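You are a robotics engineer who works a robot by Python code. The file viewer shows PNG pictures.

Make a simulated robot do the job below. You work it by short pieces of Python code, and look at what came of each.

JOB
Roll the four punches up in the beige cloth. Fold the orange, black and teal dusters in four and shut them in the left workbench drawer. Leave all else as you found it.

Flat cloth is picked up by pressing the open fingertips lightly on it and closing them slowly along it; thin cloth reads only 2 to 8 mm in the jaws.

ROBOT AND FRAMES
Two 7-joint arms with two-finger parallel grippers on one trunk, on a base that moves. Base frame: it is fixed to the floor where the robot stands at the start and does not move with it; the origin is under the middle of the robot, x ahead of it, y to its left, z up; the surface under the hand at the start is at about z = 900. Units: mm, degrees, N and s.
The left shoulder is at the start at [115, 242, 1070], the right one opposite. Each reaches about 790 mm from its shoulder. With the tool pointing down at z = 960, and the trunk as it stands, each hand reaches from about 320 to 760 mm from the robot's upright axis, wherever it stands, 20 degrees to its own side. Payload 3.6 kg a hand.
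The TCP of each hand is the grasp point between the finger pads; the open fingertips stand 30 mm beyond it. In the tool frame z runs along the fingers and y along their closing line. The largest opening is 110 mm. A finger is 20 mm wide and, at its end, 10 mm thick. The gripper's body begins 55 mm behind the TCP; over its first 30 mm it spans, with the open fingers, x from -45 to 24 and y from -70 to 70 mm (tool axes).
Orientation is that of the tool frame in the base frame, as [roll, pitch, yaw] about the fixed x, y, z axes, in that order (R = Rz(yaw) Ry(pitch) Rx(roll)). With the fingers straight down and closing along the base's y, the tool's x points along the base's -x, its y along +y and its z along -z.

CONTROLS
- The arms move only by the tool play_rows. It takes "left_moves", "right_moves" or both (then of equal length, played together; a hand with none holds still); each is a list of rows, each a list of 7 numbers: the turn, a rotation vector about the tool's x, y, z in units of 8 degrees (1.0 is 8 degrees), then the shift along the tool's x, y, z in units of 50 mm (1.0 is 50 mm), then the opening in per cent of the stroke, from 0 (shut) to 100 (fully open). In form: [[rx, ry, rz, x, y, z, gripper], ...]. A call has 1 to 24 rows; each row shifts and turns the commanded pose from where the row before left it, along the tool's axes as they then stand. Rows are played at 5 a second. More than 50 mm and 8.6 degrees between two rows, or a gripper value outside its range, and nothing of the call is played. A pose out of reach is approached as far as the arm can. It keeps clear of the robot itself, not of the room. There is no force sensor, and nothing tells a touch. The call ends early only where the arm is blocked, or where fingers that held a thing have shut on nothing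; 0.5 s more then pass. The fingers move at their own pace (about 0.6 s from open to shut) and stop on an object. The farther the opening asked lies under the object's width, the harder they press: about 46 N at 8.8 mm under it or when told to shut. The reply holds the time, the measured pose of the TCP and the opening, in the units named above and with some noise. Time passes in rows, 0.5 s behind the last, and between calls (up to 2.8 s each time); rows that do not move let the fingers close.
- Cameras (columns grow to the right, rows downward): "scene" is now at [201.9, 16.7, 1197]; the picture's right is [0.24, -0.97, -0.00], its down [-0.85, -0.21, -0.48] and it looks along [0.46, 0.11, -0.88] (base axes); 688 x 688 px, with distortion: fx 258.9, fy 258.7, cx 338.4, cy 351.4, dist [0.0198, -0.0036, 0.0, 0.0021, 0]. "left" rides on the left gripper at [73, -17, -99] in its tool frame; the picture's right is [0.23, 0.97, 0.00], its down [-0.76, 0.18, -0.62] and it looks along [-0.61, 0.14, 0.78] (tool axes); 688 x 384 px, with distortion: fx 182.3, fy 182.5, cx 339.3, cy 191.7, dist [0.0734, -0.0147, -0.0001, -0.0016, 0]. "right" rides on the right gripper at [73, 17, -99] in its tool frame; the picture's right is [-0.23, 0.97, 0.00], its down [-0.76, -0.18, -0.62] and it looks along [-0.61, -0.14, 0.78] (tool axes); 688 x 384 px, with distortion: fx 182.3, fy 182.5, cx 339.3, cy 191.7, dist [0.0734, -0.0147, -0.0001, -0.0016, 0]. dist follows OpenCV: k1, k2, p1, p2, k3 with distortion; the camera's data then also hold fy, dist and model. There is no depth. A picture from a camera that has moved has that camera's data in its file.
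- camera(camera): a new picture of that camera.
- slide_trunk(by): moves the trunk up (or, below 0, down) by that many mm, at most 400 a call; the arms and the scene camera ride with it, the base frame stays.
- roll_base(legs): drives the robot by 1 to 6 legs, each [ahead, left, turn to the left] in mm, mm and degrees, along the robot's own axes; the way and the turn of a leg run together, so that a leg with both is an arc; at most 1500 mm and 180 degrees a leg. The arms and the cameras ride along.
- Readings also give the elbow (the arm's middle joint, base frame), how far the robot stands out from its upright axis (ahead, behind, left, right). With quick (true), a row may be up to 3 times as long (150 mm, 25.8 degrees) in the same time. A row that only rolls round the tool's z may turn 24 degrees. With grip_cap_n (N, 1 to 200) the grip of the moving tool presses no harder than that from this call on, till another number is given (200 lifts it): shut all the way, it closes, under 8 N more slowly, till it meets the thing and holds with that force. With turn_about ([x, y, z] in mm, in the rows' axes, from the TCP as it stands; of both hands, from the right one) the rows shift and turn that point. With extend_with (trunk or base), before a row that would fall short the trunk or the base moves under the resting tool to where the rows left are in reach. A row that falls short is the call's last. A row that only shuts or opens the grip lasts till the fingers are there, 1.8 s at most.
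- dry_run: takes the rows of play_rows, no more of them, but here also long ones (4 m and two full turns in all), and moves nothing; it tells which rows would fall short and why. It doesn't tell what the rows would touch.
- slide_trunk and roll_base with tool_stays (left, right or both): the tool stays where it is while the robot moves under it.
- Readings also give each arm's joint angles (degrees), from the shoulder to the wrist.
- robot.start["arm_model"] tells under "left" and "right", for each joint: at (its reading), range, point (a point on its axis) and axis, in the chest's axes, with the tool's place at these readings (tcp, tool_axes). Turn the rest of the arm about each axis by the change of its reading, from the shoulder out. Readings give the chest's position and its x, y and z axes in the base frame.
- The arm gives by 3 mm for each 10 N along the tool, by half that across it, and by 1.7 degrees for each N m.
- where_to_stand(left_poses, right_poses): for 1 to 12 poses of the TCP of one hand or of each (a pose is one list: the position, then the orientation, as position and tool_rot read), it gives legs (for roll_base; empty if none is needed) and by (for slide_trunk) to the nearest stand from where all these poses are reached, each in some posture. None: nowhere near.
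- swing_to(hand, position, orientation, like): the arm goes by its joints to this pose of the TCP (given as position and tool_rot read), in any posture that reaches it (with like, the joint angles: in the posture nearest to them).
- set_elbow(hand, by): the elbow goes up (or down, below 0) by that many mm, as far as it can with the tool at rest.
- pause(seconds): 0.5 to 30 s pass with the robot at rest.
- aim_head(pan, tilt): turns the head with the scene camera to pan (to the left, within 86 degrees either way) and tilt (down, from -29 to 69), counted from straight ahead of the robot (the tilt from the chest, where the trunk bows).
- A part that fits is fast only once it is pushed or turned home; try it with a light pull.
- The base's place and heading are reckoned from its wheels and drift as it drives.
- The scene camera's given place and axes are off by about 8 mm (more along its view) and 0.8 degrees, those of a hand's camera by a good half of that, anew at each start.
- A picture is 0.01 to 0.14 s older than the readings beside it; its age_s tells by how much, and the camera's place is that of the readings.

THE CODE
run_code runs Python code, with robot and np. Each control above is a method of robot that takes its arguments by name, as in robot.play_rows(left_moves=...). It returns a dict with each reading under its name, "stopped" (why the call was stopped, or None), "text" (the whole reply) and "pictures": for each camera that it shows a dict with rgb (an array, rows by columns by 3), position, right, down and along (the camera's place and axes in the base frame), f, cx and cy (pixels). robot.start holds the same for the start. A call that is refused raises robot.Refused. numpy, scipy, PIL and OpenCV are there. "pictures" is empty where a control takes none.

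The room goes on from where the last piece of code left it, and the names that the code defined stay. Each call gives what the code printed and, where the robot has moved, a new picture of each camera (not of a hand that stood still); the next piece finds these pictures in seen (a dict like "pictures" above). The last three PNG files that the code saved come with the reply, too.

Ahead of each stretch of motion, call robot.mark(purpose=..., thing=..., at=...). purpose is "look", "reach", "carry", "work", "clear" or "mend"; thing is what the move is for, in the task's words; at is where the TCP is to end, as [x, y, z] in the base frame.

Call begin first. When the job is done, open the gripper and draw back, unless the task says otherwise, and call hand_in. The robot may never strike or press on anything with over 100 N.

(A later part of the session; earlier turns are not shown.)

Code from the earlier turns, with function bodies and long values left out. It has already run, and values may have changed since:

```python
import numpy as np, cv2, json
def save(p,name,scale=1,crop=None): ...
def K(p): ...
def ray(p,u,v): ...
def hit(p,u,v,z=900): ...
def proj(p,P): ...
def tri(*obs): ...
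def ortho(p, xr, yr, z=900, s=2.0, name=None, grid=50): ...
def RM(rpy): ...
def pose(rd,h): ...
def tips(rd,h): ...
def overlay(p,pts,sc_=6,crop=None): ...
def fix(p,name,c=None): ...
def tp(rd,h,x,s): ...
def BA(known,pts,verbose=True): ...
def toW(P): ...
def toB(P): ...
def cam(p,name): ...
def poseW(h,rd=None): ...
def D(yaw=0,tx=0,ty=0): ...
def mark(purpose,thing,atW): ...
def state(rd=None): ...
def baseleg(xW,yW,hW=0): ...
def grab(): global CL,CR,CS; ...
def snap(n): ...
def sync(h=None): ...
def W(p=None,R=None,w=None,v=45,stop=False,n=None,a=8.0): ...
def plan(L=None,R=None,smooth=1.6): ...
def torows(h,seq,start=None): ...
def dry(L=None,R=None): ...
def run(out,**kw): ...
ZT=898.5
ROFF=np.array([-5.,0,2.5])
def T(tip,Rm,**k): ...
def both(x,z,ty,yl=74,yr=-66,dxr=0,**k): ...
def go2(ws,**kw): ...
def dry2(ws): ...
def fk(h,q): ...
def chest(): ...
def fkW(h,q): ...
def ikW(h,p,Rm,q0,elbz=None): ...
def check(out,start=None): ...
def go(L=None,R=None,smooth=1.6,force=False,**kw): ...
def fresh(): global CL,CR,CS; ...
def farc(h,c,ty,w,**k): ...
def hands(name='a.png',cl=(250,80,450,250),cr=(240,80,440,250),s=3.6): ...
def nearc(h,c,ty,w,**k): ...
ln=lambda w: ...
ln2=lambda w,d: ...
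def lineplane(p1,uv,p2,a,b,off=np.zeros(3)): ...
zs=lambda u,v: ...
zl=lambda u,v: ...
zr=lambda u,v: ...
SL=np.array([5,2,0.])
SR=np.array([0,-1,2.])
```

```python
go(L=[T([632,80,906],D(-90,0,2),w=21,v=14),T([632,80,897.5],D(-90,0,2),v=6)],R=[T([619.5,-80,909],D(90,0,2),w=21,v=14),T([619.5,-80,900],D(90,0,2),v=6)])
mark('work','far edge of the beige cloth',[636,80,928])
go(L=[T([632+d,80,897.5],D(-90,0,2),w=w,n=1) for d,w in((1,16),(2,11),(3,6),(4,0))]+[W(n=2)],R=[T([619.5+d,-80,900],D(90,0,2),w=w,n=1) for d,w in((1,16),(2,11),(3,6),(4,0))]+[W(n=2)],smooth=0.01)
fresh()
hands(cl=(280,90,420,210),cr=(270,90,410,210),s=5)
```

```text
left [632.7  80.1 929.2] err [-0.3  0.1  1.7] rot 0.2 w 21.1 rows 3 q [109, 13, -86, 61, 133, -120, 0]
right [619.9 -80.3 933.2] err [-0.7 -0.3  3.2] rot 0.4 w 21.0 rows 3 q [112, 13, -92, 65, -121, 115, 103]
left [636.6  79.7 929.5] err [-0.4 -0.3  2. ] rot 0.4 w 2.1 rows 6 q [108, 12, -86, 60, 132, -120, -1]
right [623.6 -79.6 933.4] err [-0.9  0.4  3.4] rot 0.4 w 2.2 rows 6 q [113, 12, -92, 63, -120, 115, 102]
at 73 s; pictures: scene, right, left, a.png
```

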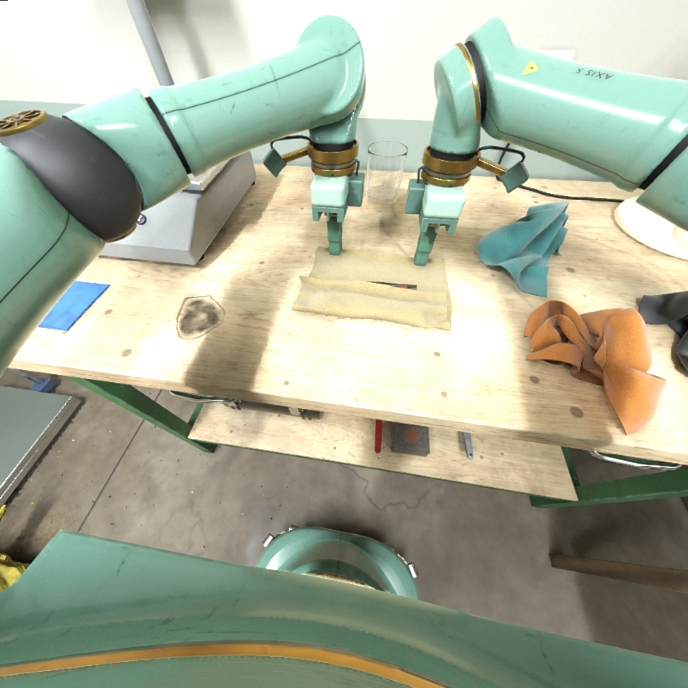

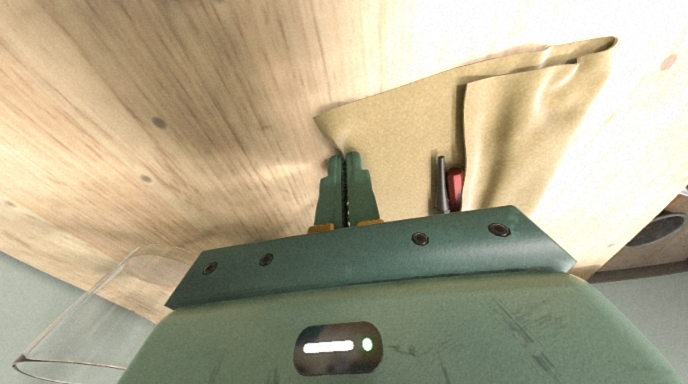

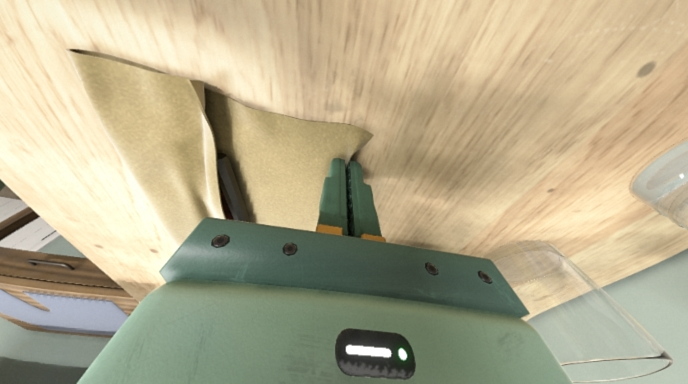

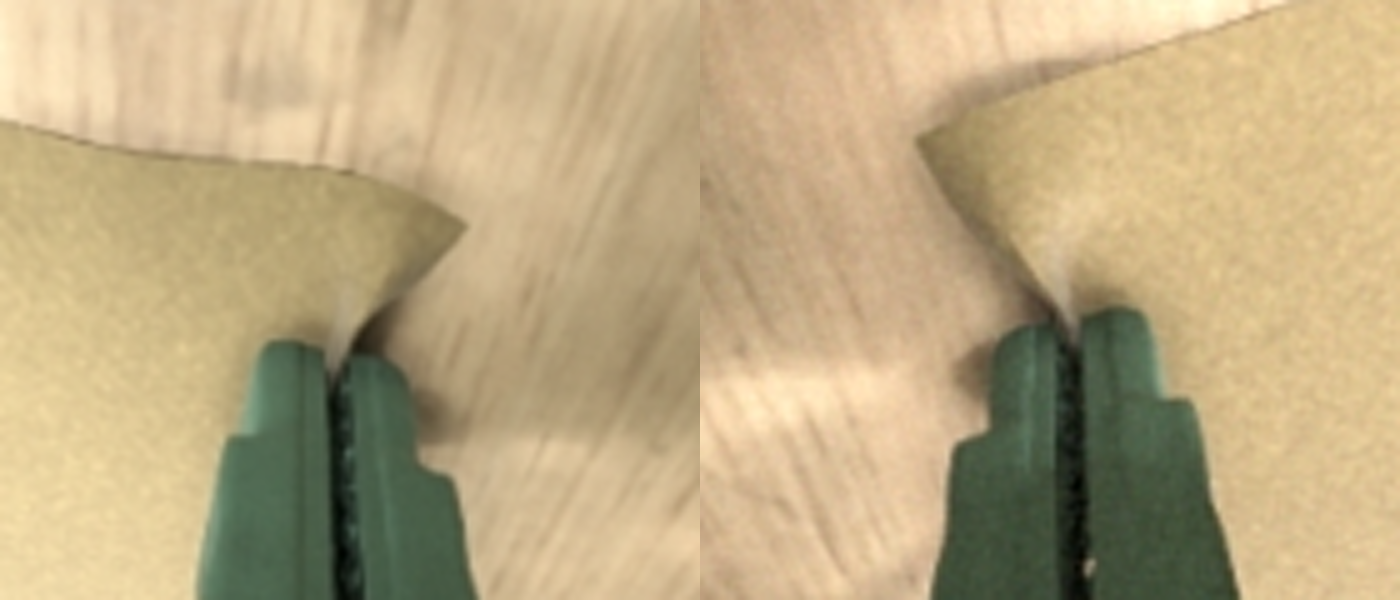

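```python
def ramp(xc,th,ty=0,**k):
    out=[]
    for h,x0,y in(('left',636,80),('right',629,-80)):
        L_=x0-xc; tip=np.array([xc+L_*np.cos(np.radians(th)),y,ZT+1.5+L_*np.sin(np.radians(th))])
        out.append(T(tip+(ROFF if h=='right' else 0),D(-90 if h=='left' else 90,0,ty),**k))
    return tuple(out)
mark('work','beige cloth round the punches',[585,80,1024])
go2([ramp(555,15,v=10),ramp(552,32,v=10),ramp(543,46,v=8),ramp(522,55,v=7)])
fresh()
hands(cl=(170,90,420,250),cr=(270,90,520,250),s=2.9); save(CS,'b.png',5,(265,200,475,345))
```

```text
left [ 587.3   80.7 1023.2] err [-0.1  0.7 -0.2] rot 0.4 w 2.1 rows 14 q [121, 18, -88, 74, 147, -125, 12]
right [ 577.4  -79.2 1020.6] err [-1.   0.8  0.5] rot 0.4 w 2.2 rows 14 q [122, 17, -90, 76, -118, 123, 107]
at 76 s; pictures: scene, right, left, a.png, b.png
```

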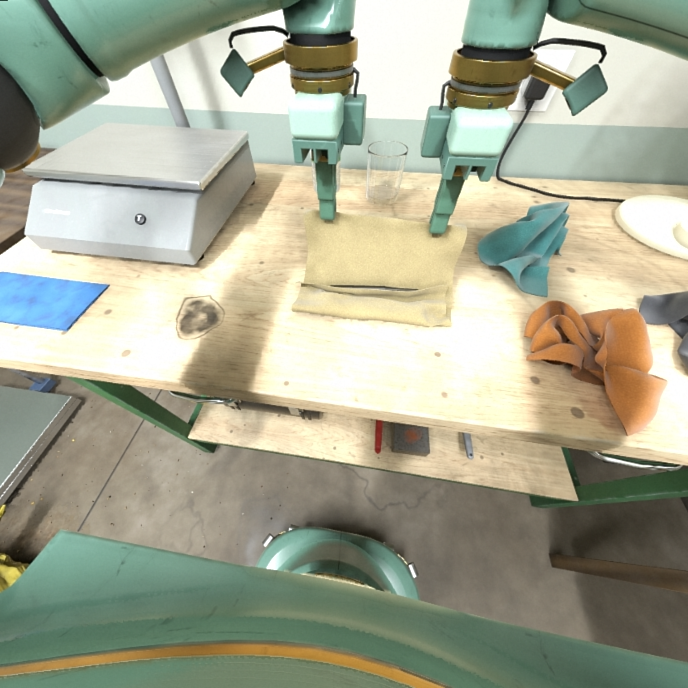

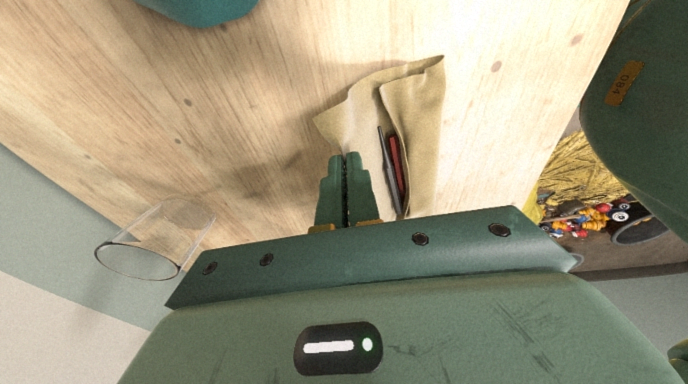

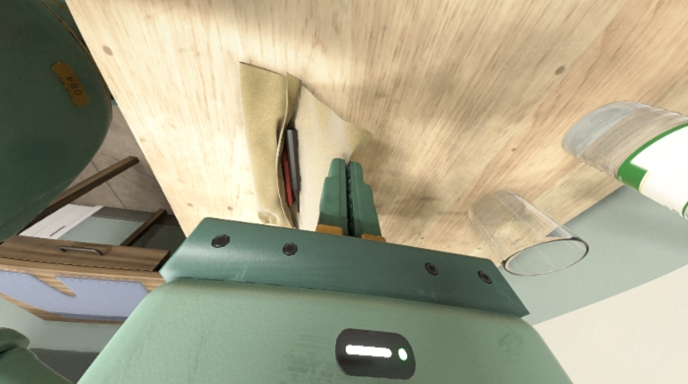

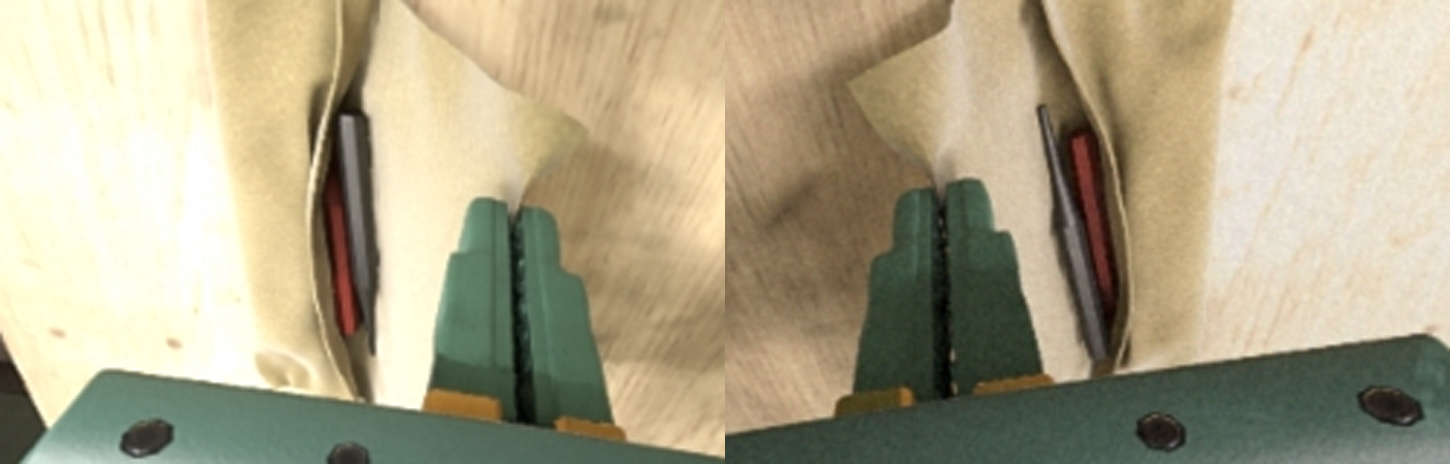

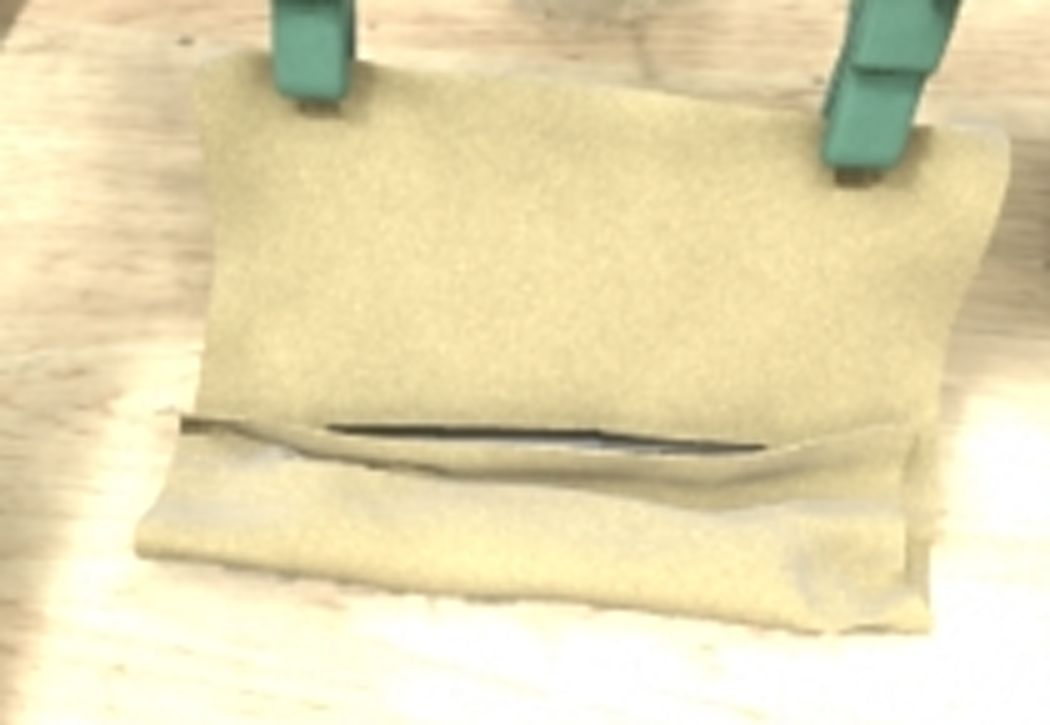

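```python
go2([ramp(512,46,v=7),ramp(498,44,v=6)])
fresh()
hands(cl=(170,60,420,250),cr=(270,60,520,250),s=2.9); save(CS,'b.png',5,(265,200,475,345))
```

```text
left [ 597.7   80.5 1024.6] err [ 0.5  0.5 -1.3] rot 0.4 w 2.1 rows 3 q [121, 16, -87, 71, 146, -126, 11]
right [ 586.6  -79.6 1024.2] err [-0.7  0.4  0.7] rot 0.4 w 2.2 rows 3 q [123, 16, -91, 73, -118, 123, 105]
at 78 s; pictures: scene, right, left, a.png, b.png
```

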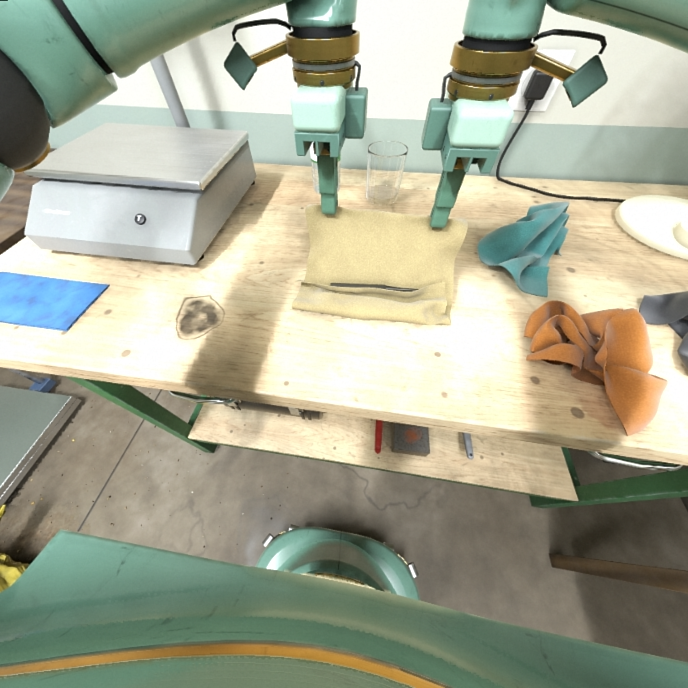

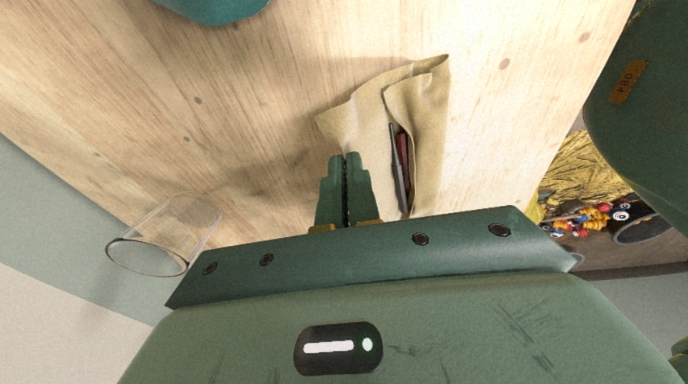

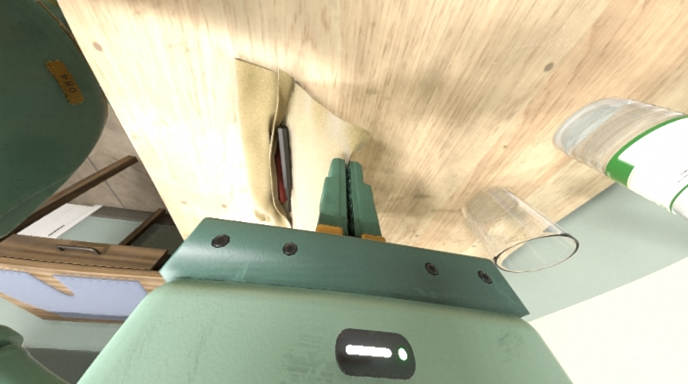

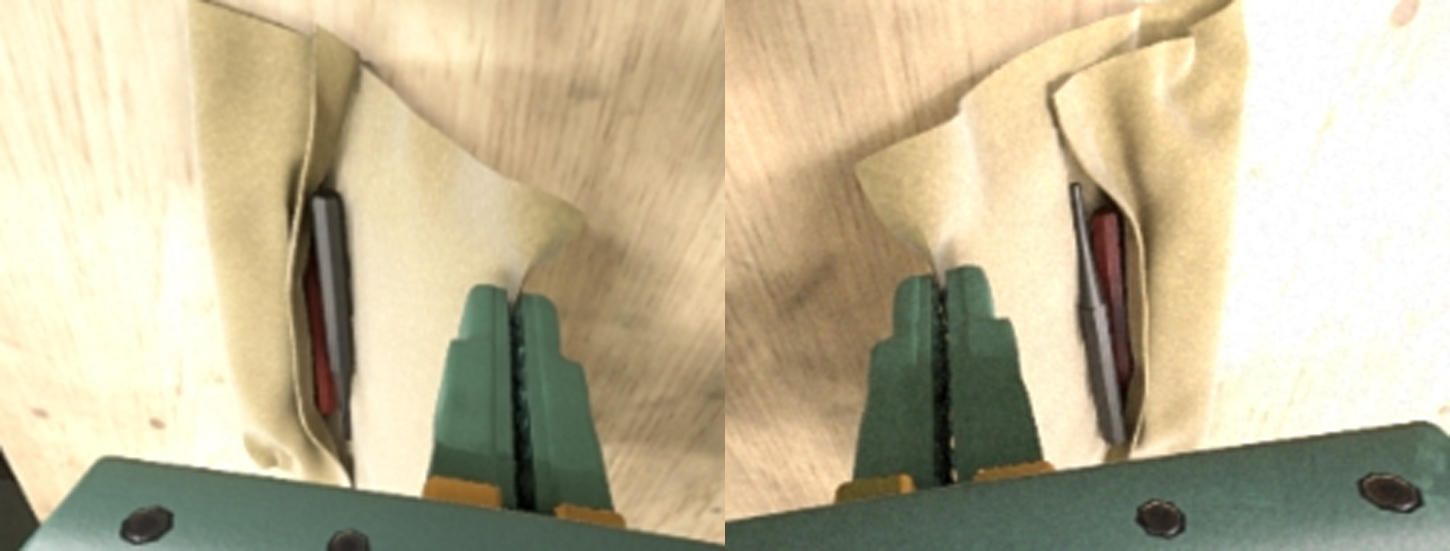

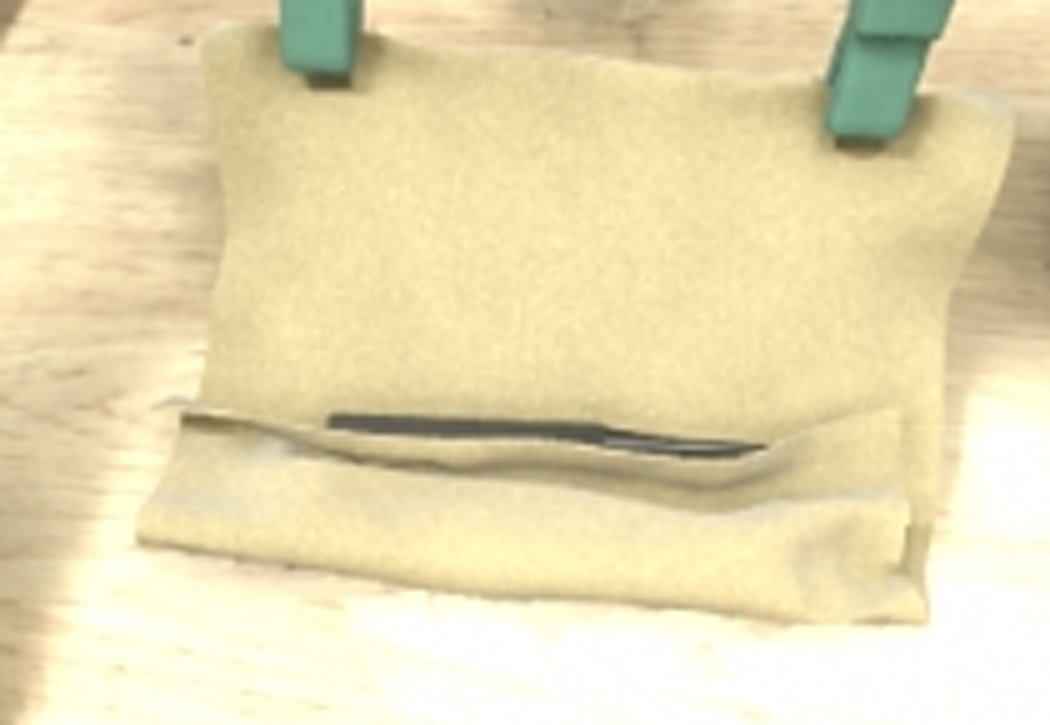

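```python
print('black head',tri((CS,330.5,283.7),(CL,282,127)),'tip',tri((CS,418,289),(CR,390.5,123)),tri((CL,290,211),(CR,390.5,123)))
print('red head',tri((CL,281.5,202),(CR,400,132.5)))
print('fold',hit(CL,234,59,ZT+3),hit(CR,450,55,ZT+5),hit(CS,370,319,ZT+4))
save(CL,'a.png',6,(220,45,330,235)); save(CR,'b.png',6,(360,45,470,225))
```

```text
black head (array([528.9,  67.4, 914. ]), [3.0, 3.0]) tip (array([536.3, -72.6, 915.4]), [0.9, 0.9]) (array([538.2, -70.8, 907.8]), [3.6, 3.6])
red head (array([525.4, -56. , 905. ]), [1.7, 1.7])
fold [480.17020096 119.82384772 901.5       ] [ 478.46678492 -117.49324358  903.5       ] [476.3937059   -3.65018416 902.5       ]
at 78 s; pictures: a.png, b.png
```

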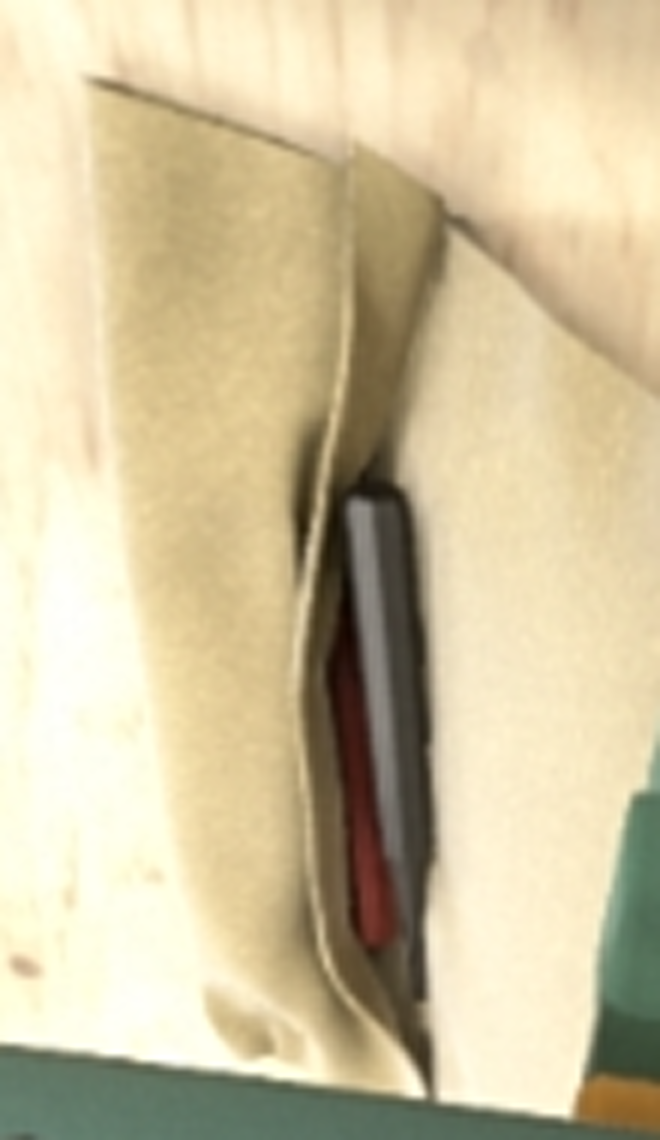

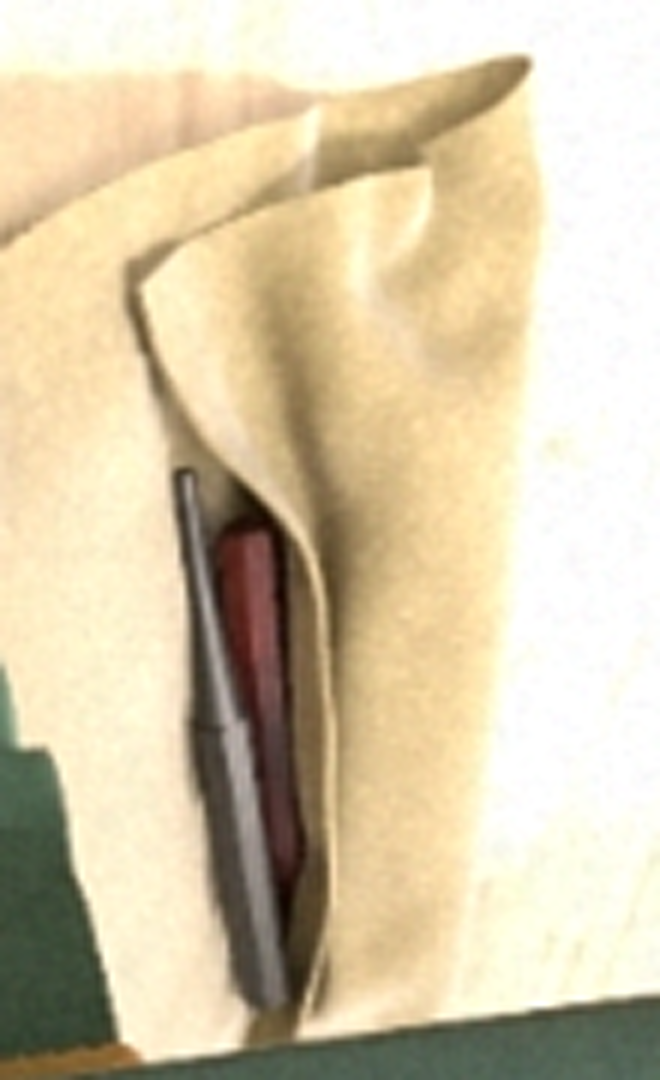

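```python
def ramp2(xb,th,x0l,x0r,ty=0,r=7.5,yl=80,yr=-80,**k):
    out=[];t=np.radians(th)
    for h,x0,y in(('left',x0l,yl),('right',x0r,yr)):
        L_=x0-xb-r*t; tip=np.array([xb+r*np.sin(t)+L_*np.cos(t),y,ZT+1.5+r*(1-np.cos(t))+L_*np.sin(t)])
        out.append(T(tip+(ROFF if h=='right' else 0),D(-90 if h=='left' else 90,0,ty),**k))
    return tuple(out)
mark('mend','far edge of the beige cloth',[643,80,933])
go2([ramp2(530,38,645,638,v=16),ramp2(532,18,645,638,v=16),ramp2(534,2,645,638,v=14)])
mark('mend','flap of the beige cloth',[498,25,945])
go(L=[W(w=16),T([640,78,935],D(-90),v=25),T([505,28,950],D(-90),w=6),T([497,25,932],D(-90),v=20)])
fresh()
ortho(CL,(440,600),(-80,140),ZT+12,5,'a.png',grid=20); save(CS,'b.png',5,(265,220,475,345))
```

```text
left [645.4  80.2 933.8] err [ 0.5  0.2 -0.1] rot 0.1 w 2.1 rows 7 q [109, 12, -85, 59, 130, -119, -2]
right [632.7 -80.2 936.7] err [-0.2 -0.2  0.6] rot 0.3 w 2.2 rows 7 q [113, 12, -93, 62, -120, 114, 103]
left [497.2  25.6 961.7] err [ 0.2  0.6 -0.3] rot 0.3 w 5.1 rows 7 q [117, 18, -88, 97, 139, -114, 28]
at 82 s; pictures: scene, right, left, a.png, b.png
```

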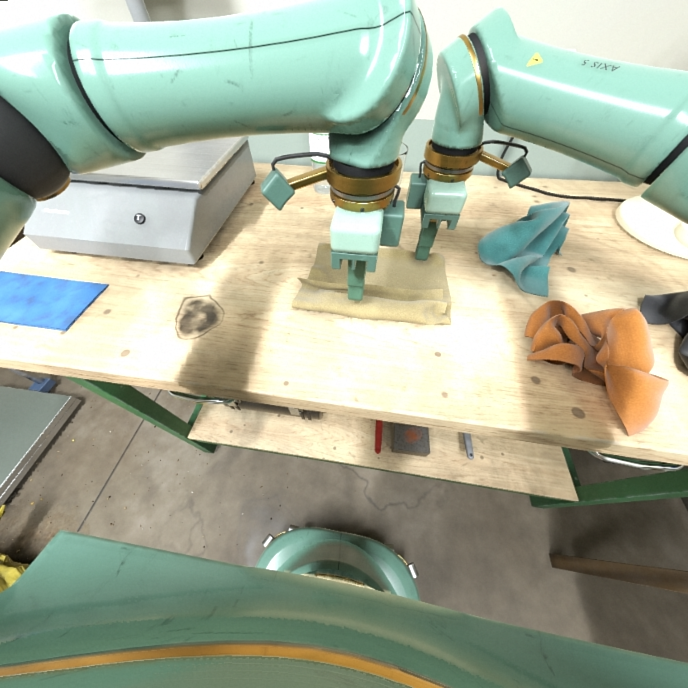

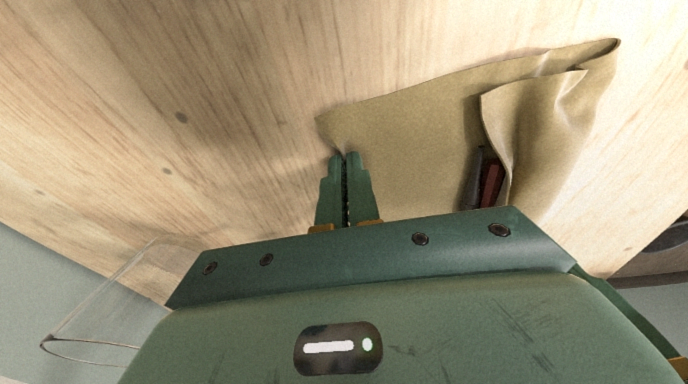

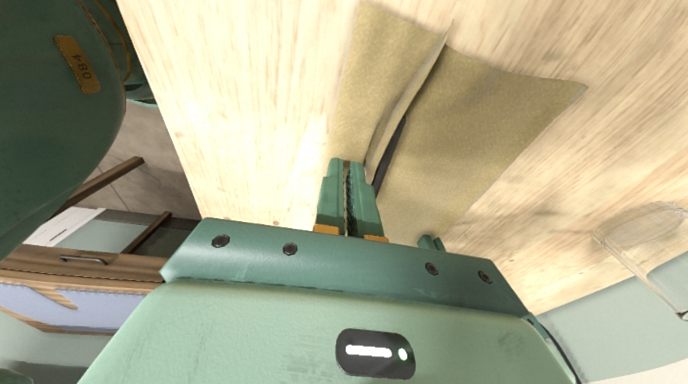

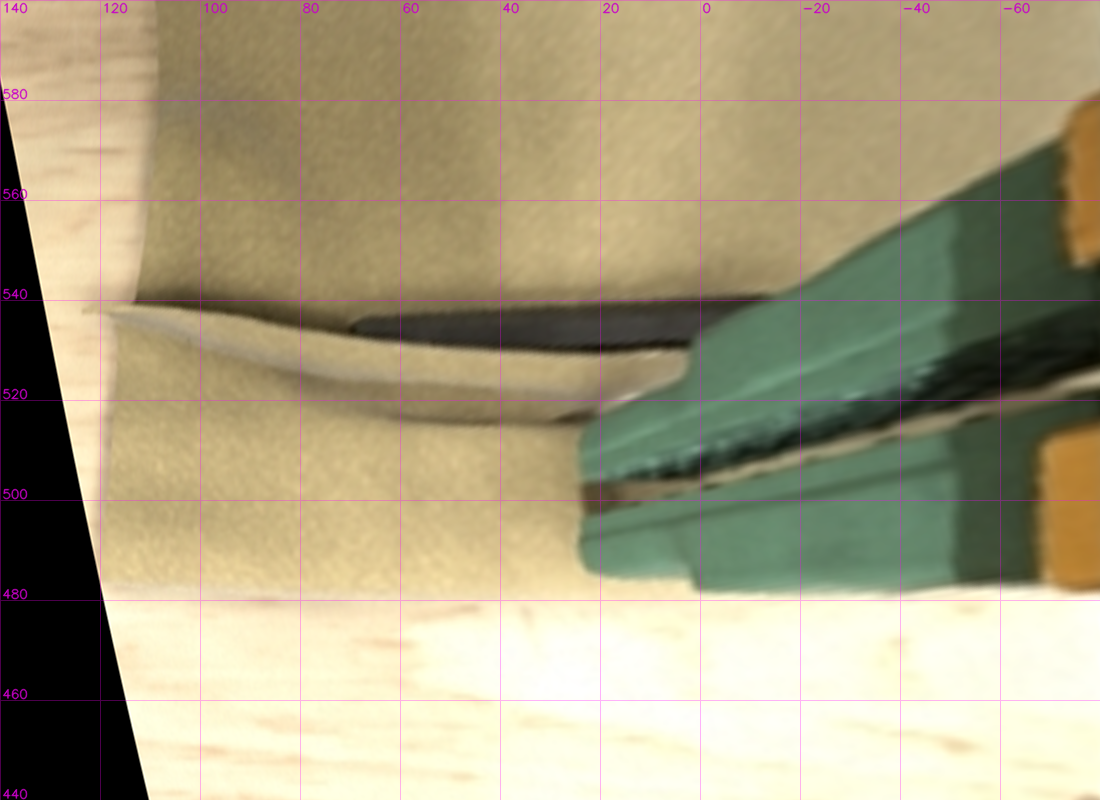

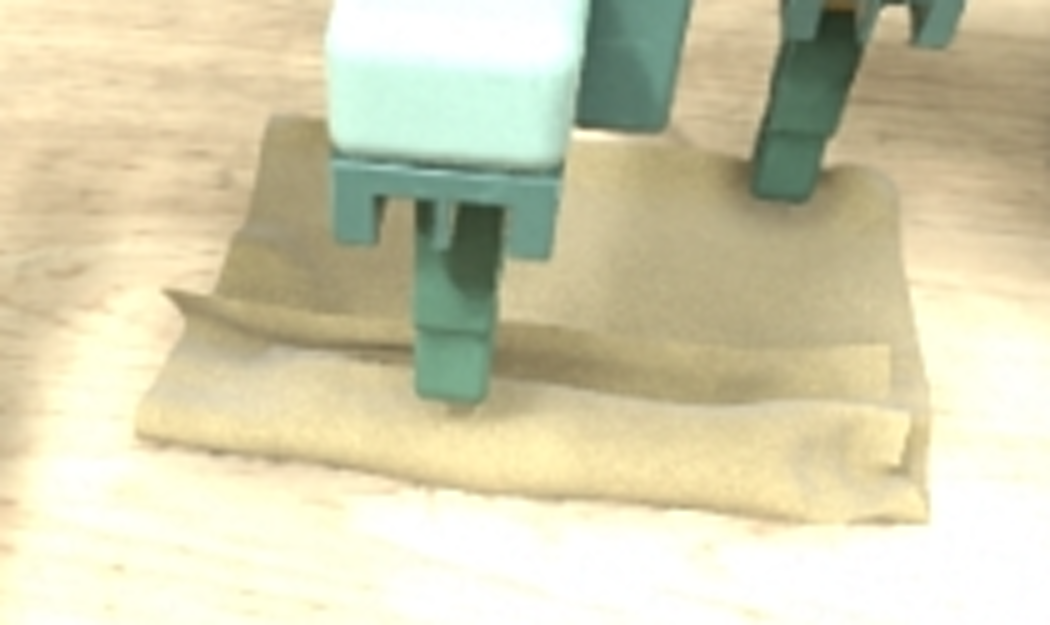

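```python
go(L=[T([500,18,920],D(-90),w=8,v=12),T([500,18,912.3],D(-90),v=6,stop=True),T([456,18,912.3],D(-90),v=8)])
fresh()
ortho(CL,(420,600),(-80,140),ZT+12,5,'a.png',grid=20); save(CS,'b.png',5,(265,220,475,355))
```

```text
left [456.4  18.1 943.4] err [0.4 0.1 1.1] rot 0.2 w 7.9 rows 9 q [116, 18, -90, 106, 136, -110, 34]
at 85 s; pictures: scene, left, a.png, b.png
```

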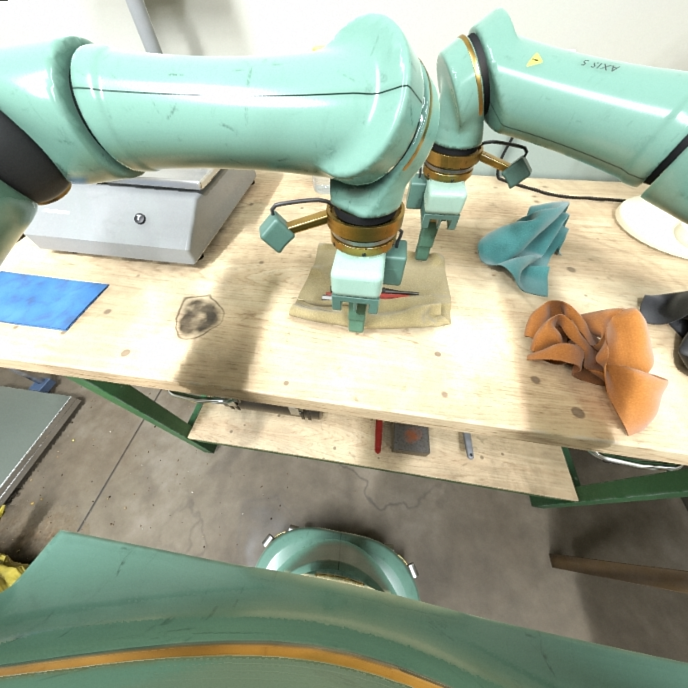

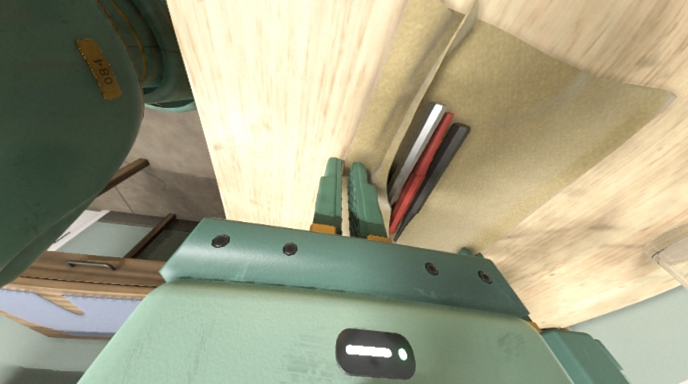

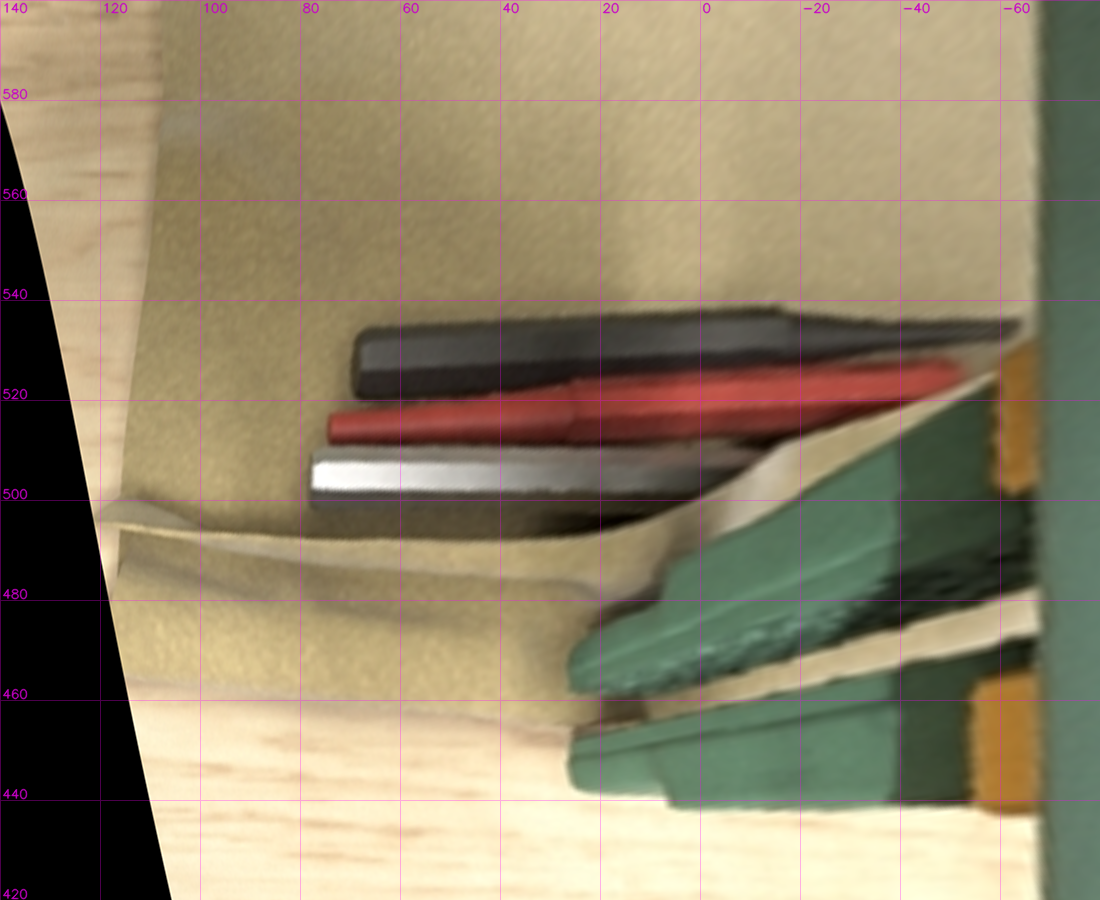

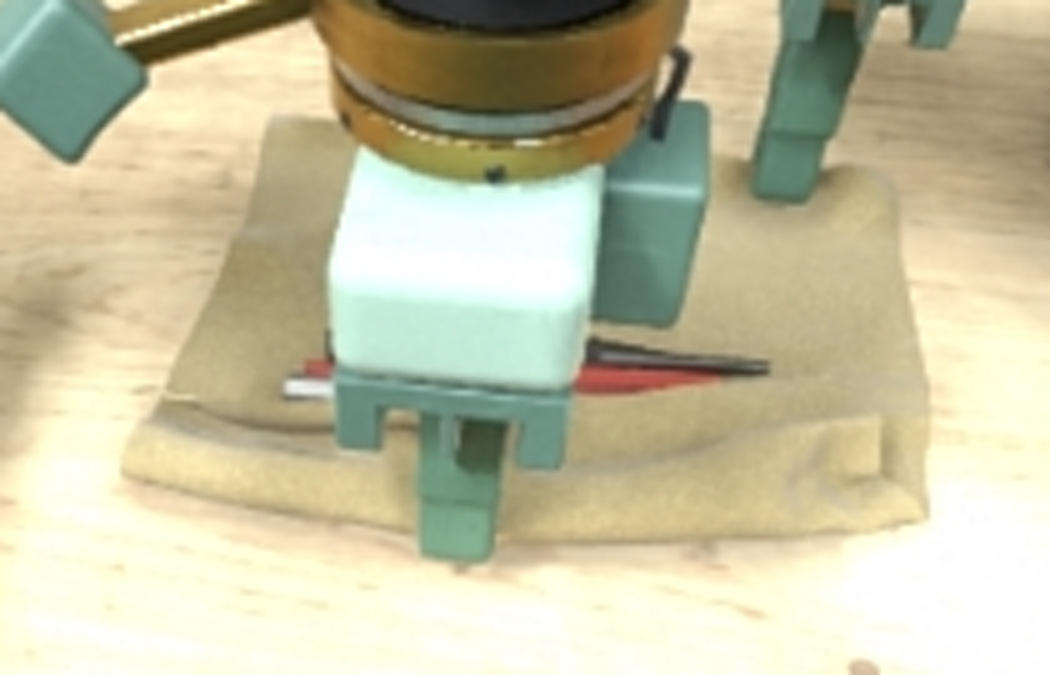

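```python
mark('mend','hem of the beige cloth',[490,78,945])
go(L=[None,T([458,22,940],D(-90),w=20,v=20),T([484,72,948],D(-90),w=34),T([488,78,940],D(-90),v=20)],
   R=[W(w=16),T([628,-80,938],D(90),v=20),T([535,-64,950],D(90),w=34),T([522,-60,943],D(90),v=20)])
fresh()
hands(cl=(250,90,450,240),cr=(240,90,440,240),s=3.6); save(CS,'b.png',6,(275,230,465,355))
```

```text
left [488.2  77.8 969.8] err [ 0.2 -0.2 -0.2] rot 0.3 w 33.1 rows 6 q [117, 27, -88, 105, 141, -116, 28]
right [521.4 -60.7 973.9] err [-0.6 -0.7  0.9] rot 0.6 w 32.2 rows 6 q [115, 20, -85, 94, -122, 121, 123]
at 86 s; pictures: scene, right, left, a.png, b.png
```

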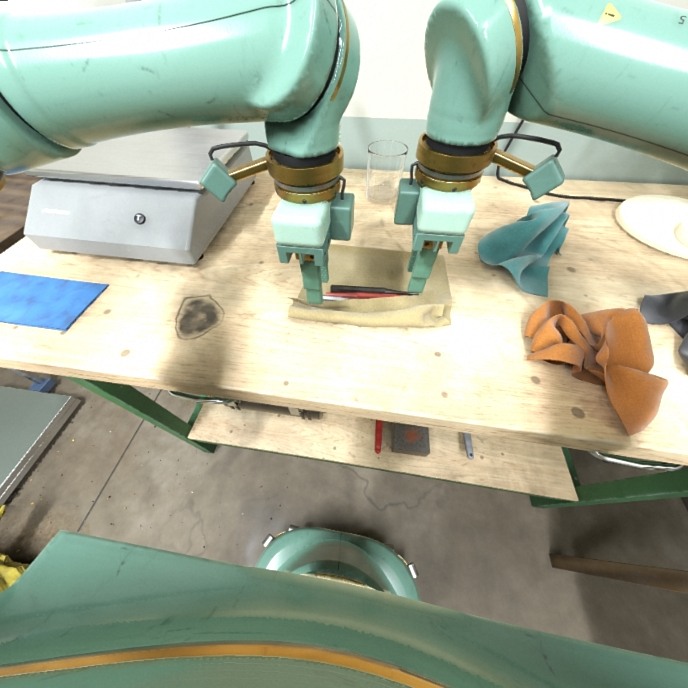

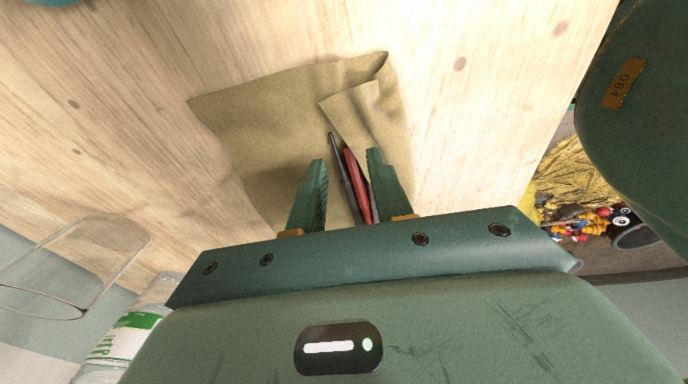

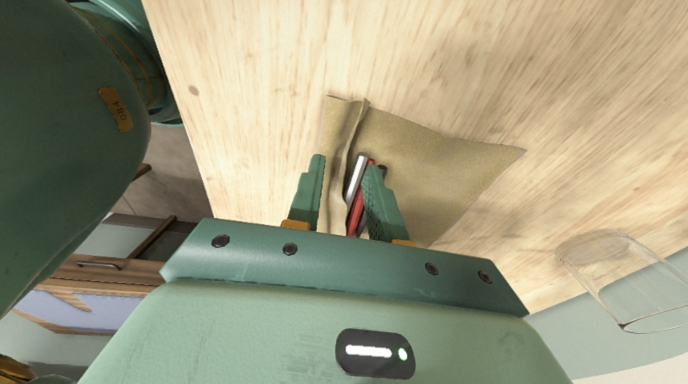

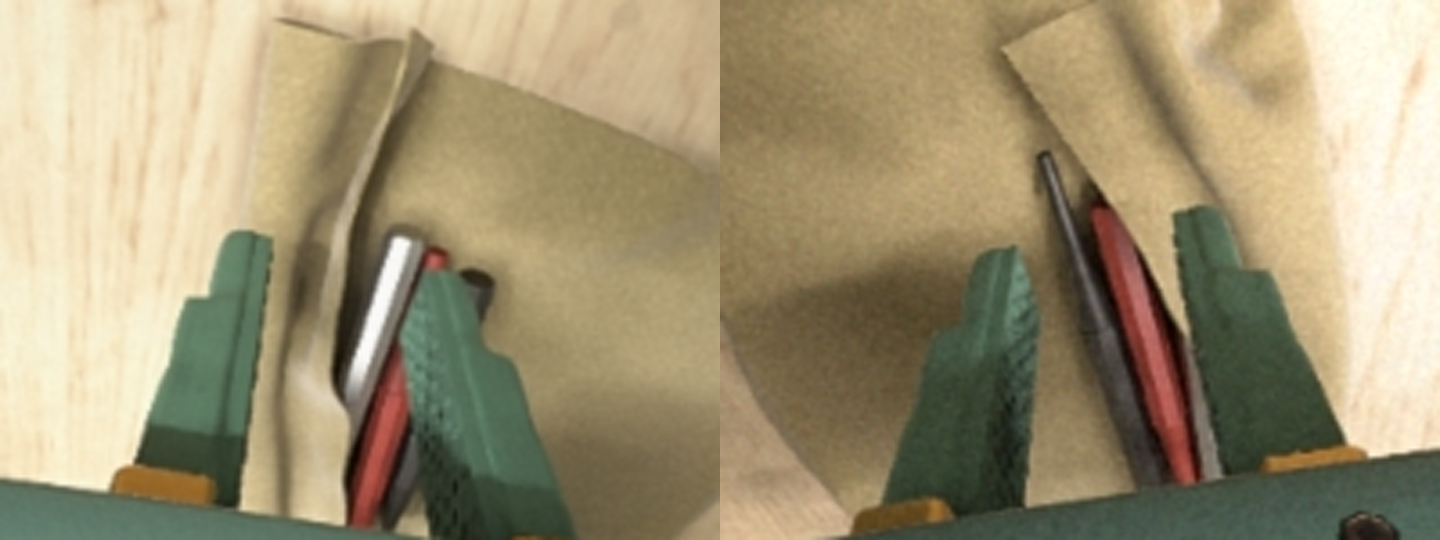

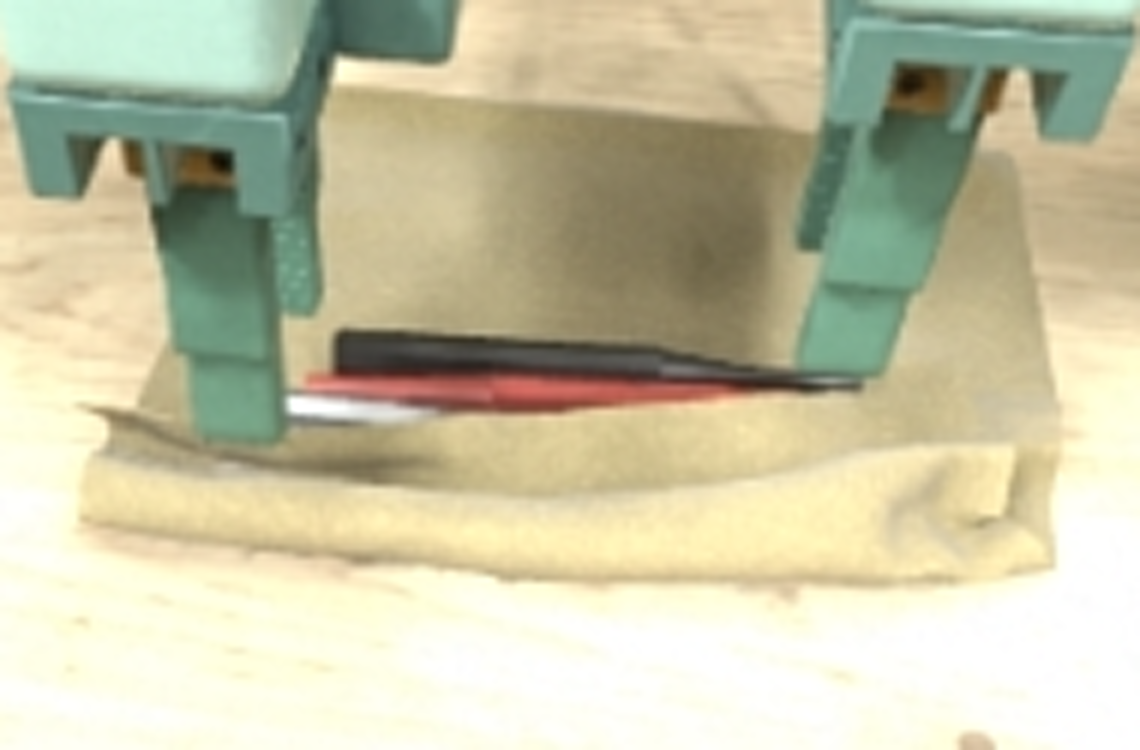

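```python
zs=lambda u,v:(u/6+275-.5,v/6+230-.5); zr=lambda u,v:((u-720)/3.6+240-.5,v/3.6+90-.5); zl=lambda u,v:(u/3.6+250-.5,v/3.6+90-.5)
for uv in[(600,408),(680,402),(760,396),(850,392)]:
    print(lineplane(CS,zs(*uv),CR,zr(1090,185),zr(1185,340),SR))
print('black tip',tri((CS,*zs(862,386)),(CR,*zr(1045,152))))
for uv in[(530,410),(470,412)]:
    print('L',lineplane(CS,zs(*uv),CL,zl(335,385),zl(352,430),SL))
print('Lcorner',tri((CS,*zs(80,407)),(CL,*zl(413,28))))
ortho(CR,(450,560),(-130,20),ZT+15,7,'a.png',grid=10)
ortho(CL,(440,550),(-20,130),ZT+18,7,'b.png',grid=10)
```

```text
[501.   -7.3 924.6]
[507.8 -26.8 922.8]
[514.7 -46.7 920.9]
[522.9 -69.8 917.5]
black tip (array([533. , -74.5, 908.1]), [0.9, 0.9])
L [508.2  12.8 917.4]
L [501.2  27.3 921.4]
Lcorner (array([493.2, 126.2, 911.1]), [1.0, 1.0])
at 86 s; pictures: a.png, b.png
```

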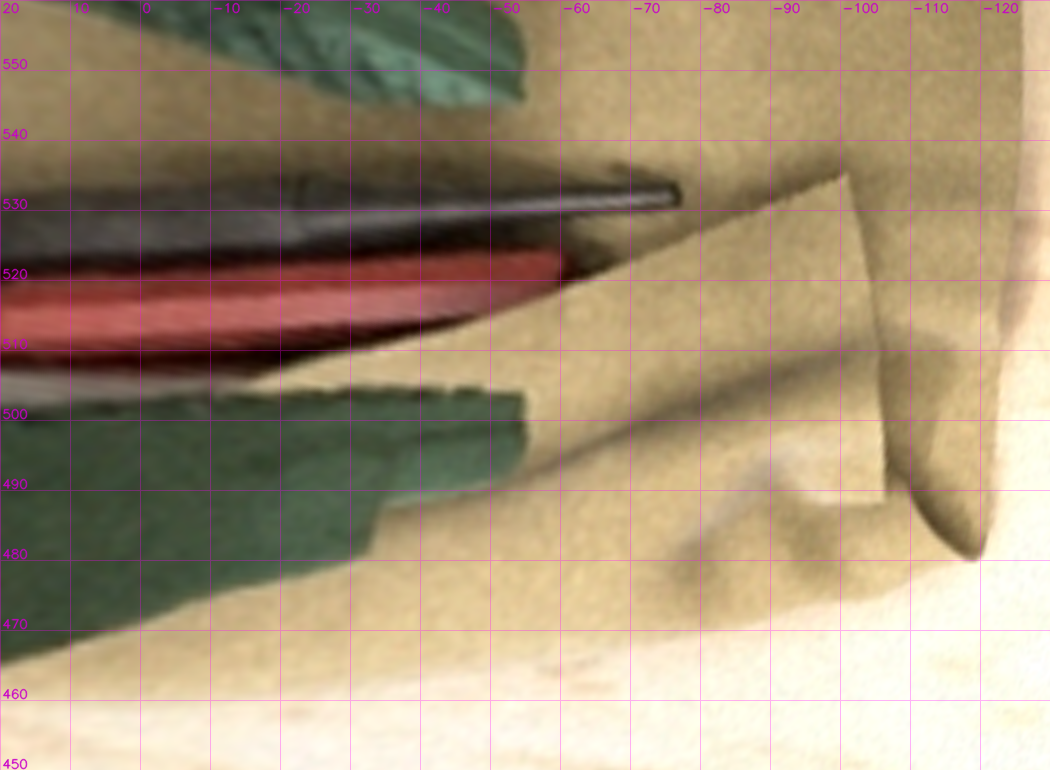

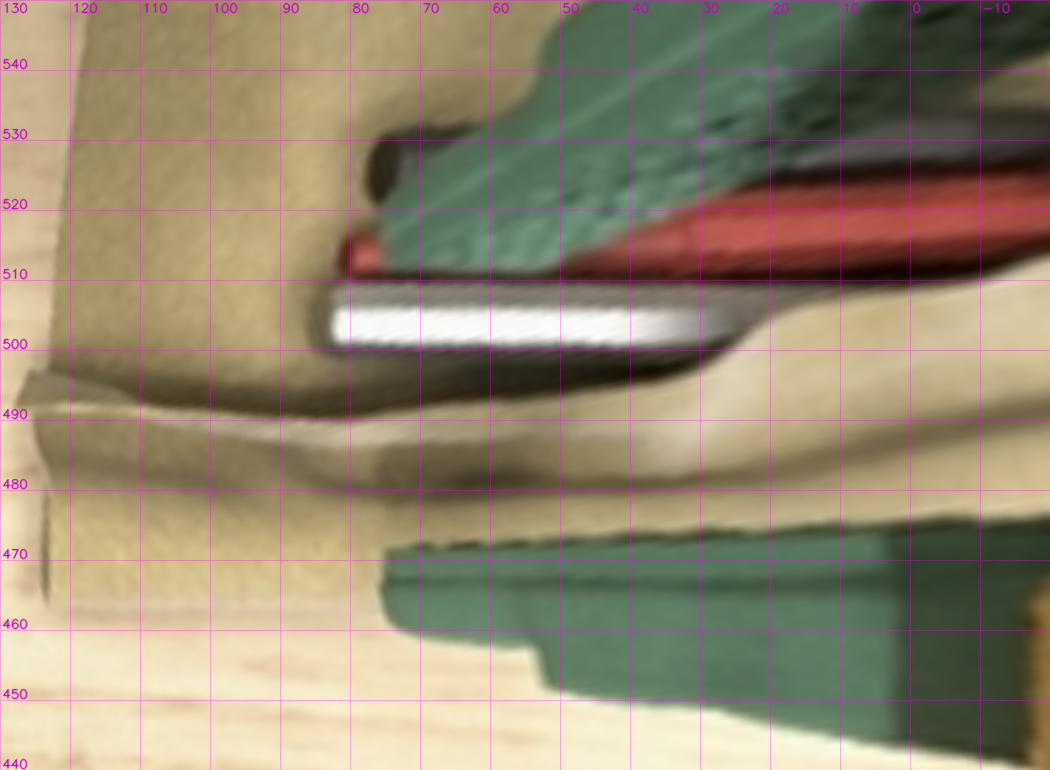

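```python
go(L=[T([487,96,925],D(-90),w=26,v=18),T([487,97,906.5],D(-90),v=10)],R=[T([509,-52,930],D(90),w=28,v=18),T([509,-52,915.3],D(90),v=10)])
go(L=[T([487,97,906.5],D(-90),w=w,n=1) for w in(18,10,0)]+[W(n=2)],R=[T([x,-52,915.3],D(90),w=w,n=1) for x,w in((507,19),(504,10),(502,0))]+[W(n=2)],smooth=0.01)
go(L=[T([492,96,928],D(-90,0,5),v=10)],R=[T([502,-52,931],D(90,0,5),v=10)])
fresh()
hands(cl=(250,90,450,240),cr=(240,90,440,240),s=3.6); save(CS,'b.png',6,(275,230,465,355))
```

```text
left [487.3  96.8 936.2] err [ 0.3 -0.2 -0.3] rot 0.1 w 25.9 rows 4 q [113, 31, -88, 109, 135, -114, 26]
right [508.6 -52.5 945.6] err [-0.4 -0.5  0.3] rot 0.5 w 28.2 rows 4 q [111, 20, -85, 97, -124, 119, 127]
left [487.1  96.5 936.2] err [ 0.1 -0.5 -0.3] rot 0.1 w 1.9 rows 5 q [113, 31, -88, 108, 136, -114, 26]
right [501.9 -52.4 945.5] err [-0.1 -0.4  0.2] rot 0.5 w 1.9 rows 5 q [111, 20, -85, 99, -124, 119, 128]
left [494.8  96.1 957.5] err [ 0.2  0.1 -0.4] rot 0.5 w 1.9 rows 3 q [116, 29, -89, 102, 144, -117, 24]
right [504.4 -52.  960.8] err [-0.2  0.  -0.1] rot 0.4 w 1.9 rows 3 q [113, 19, -85, 94, -120, 122, 124]
at 91 s; pictures: scene, right, left, a.png, b.png
```

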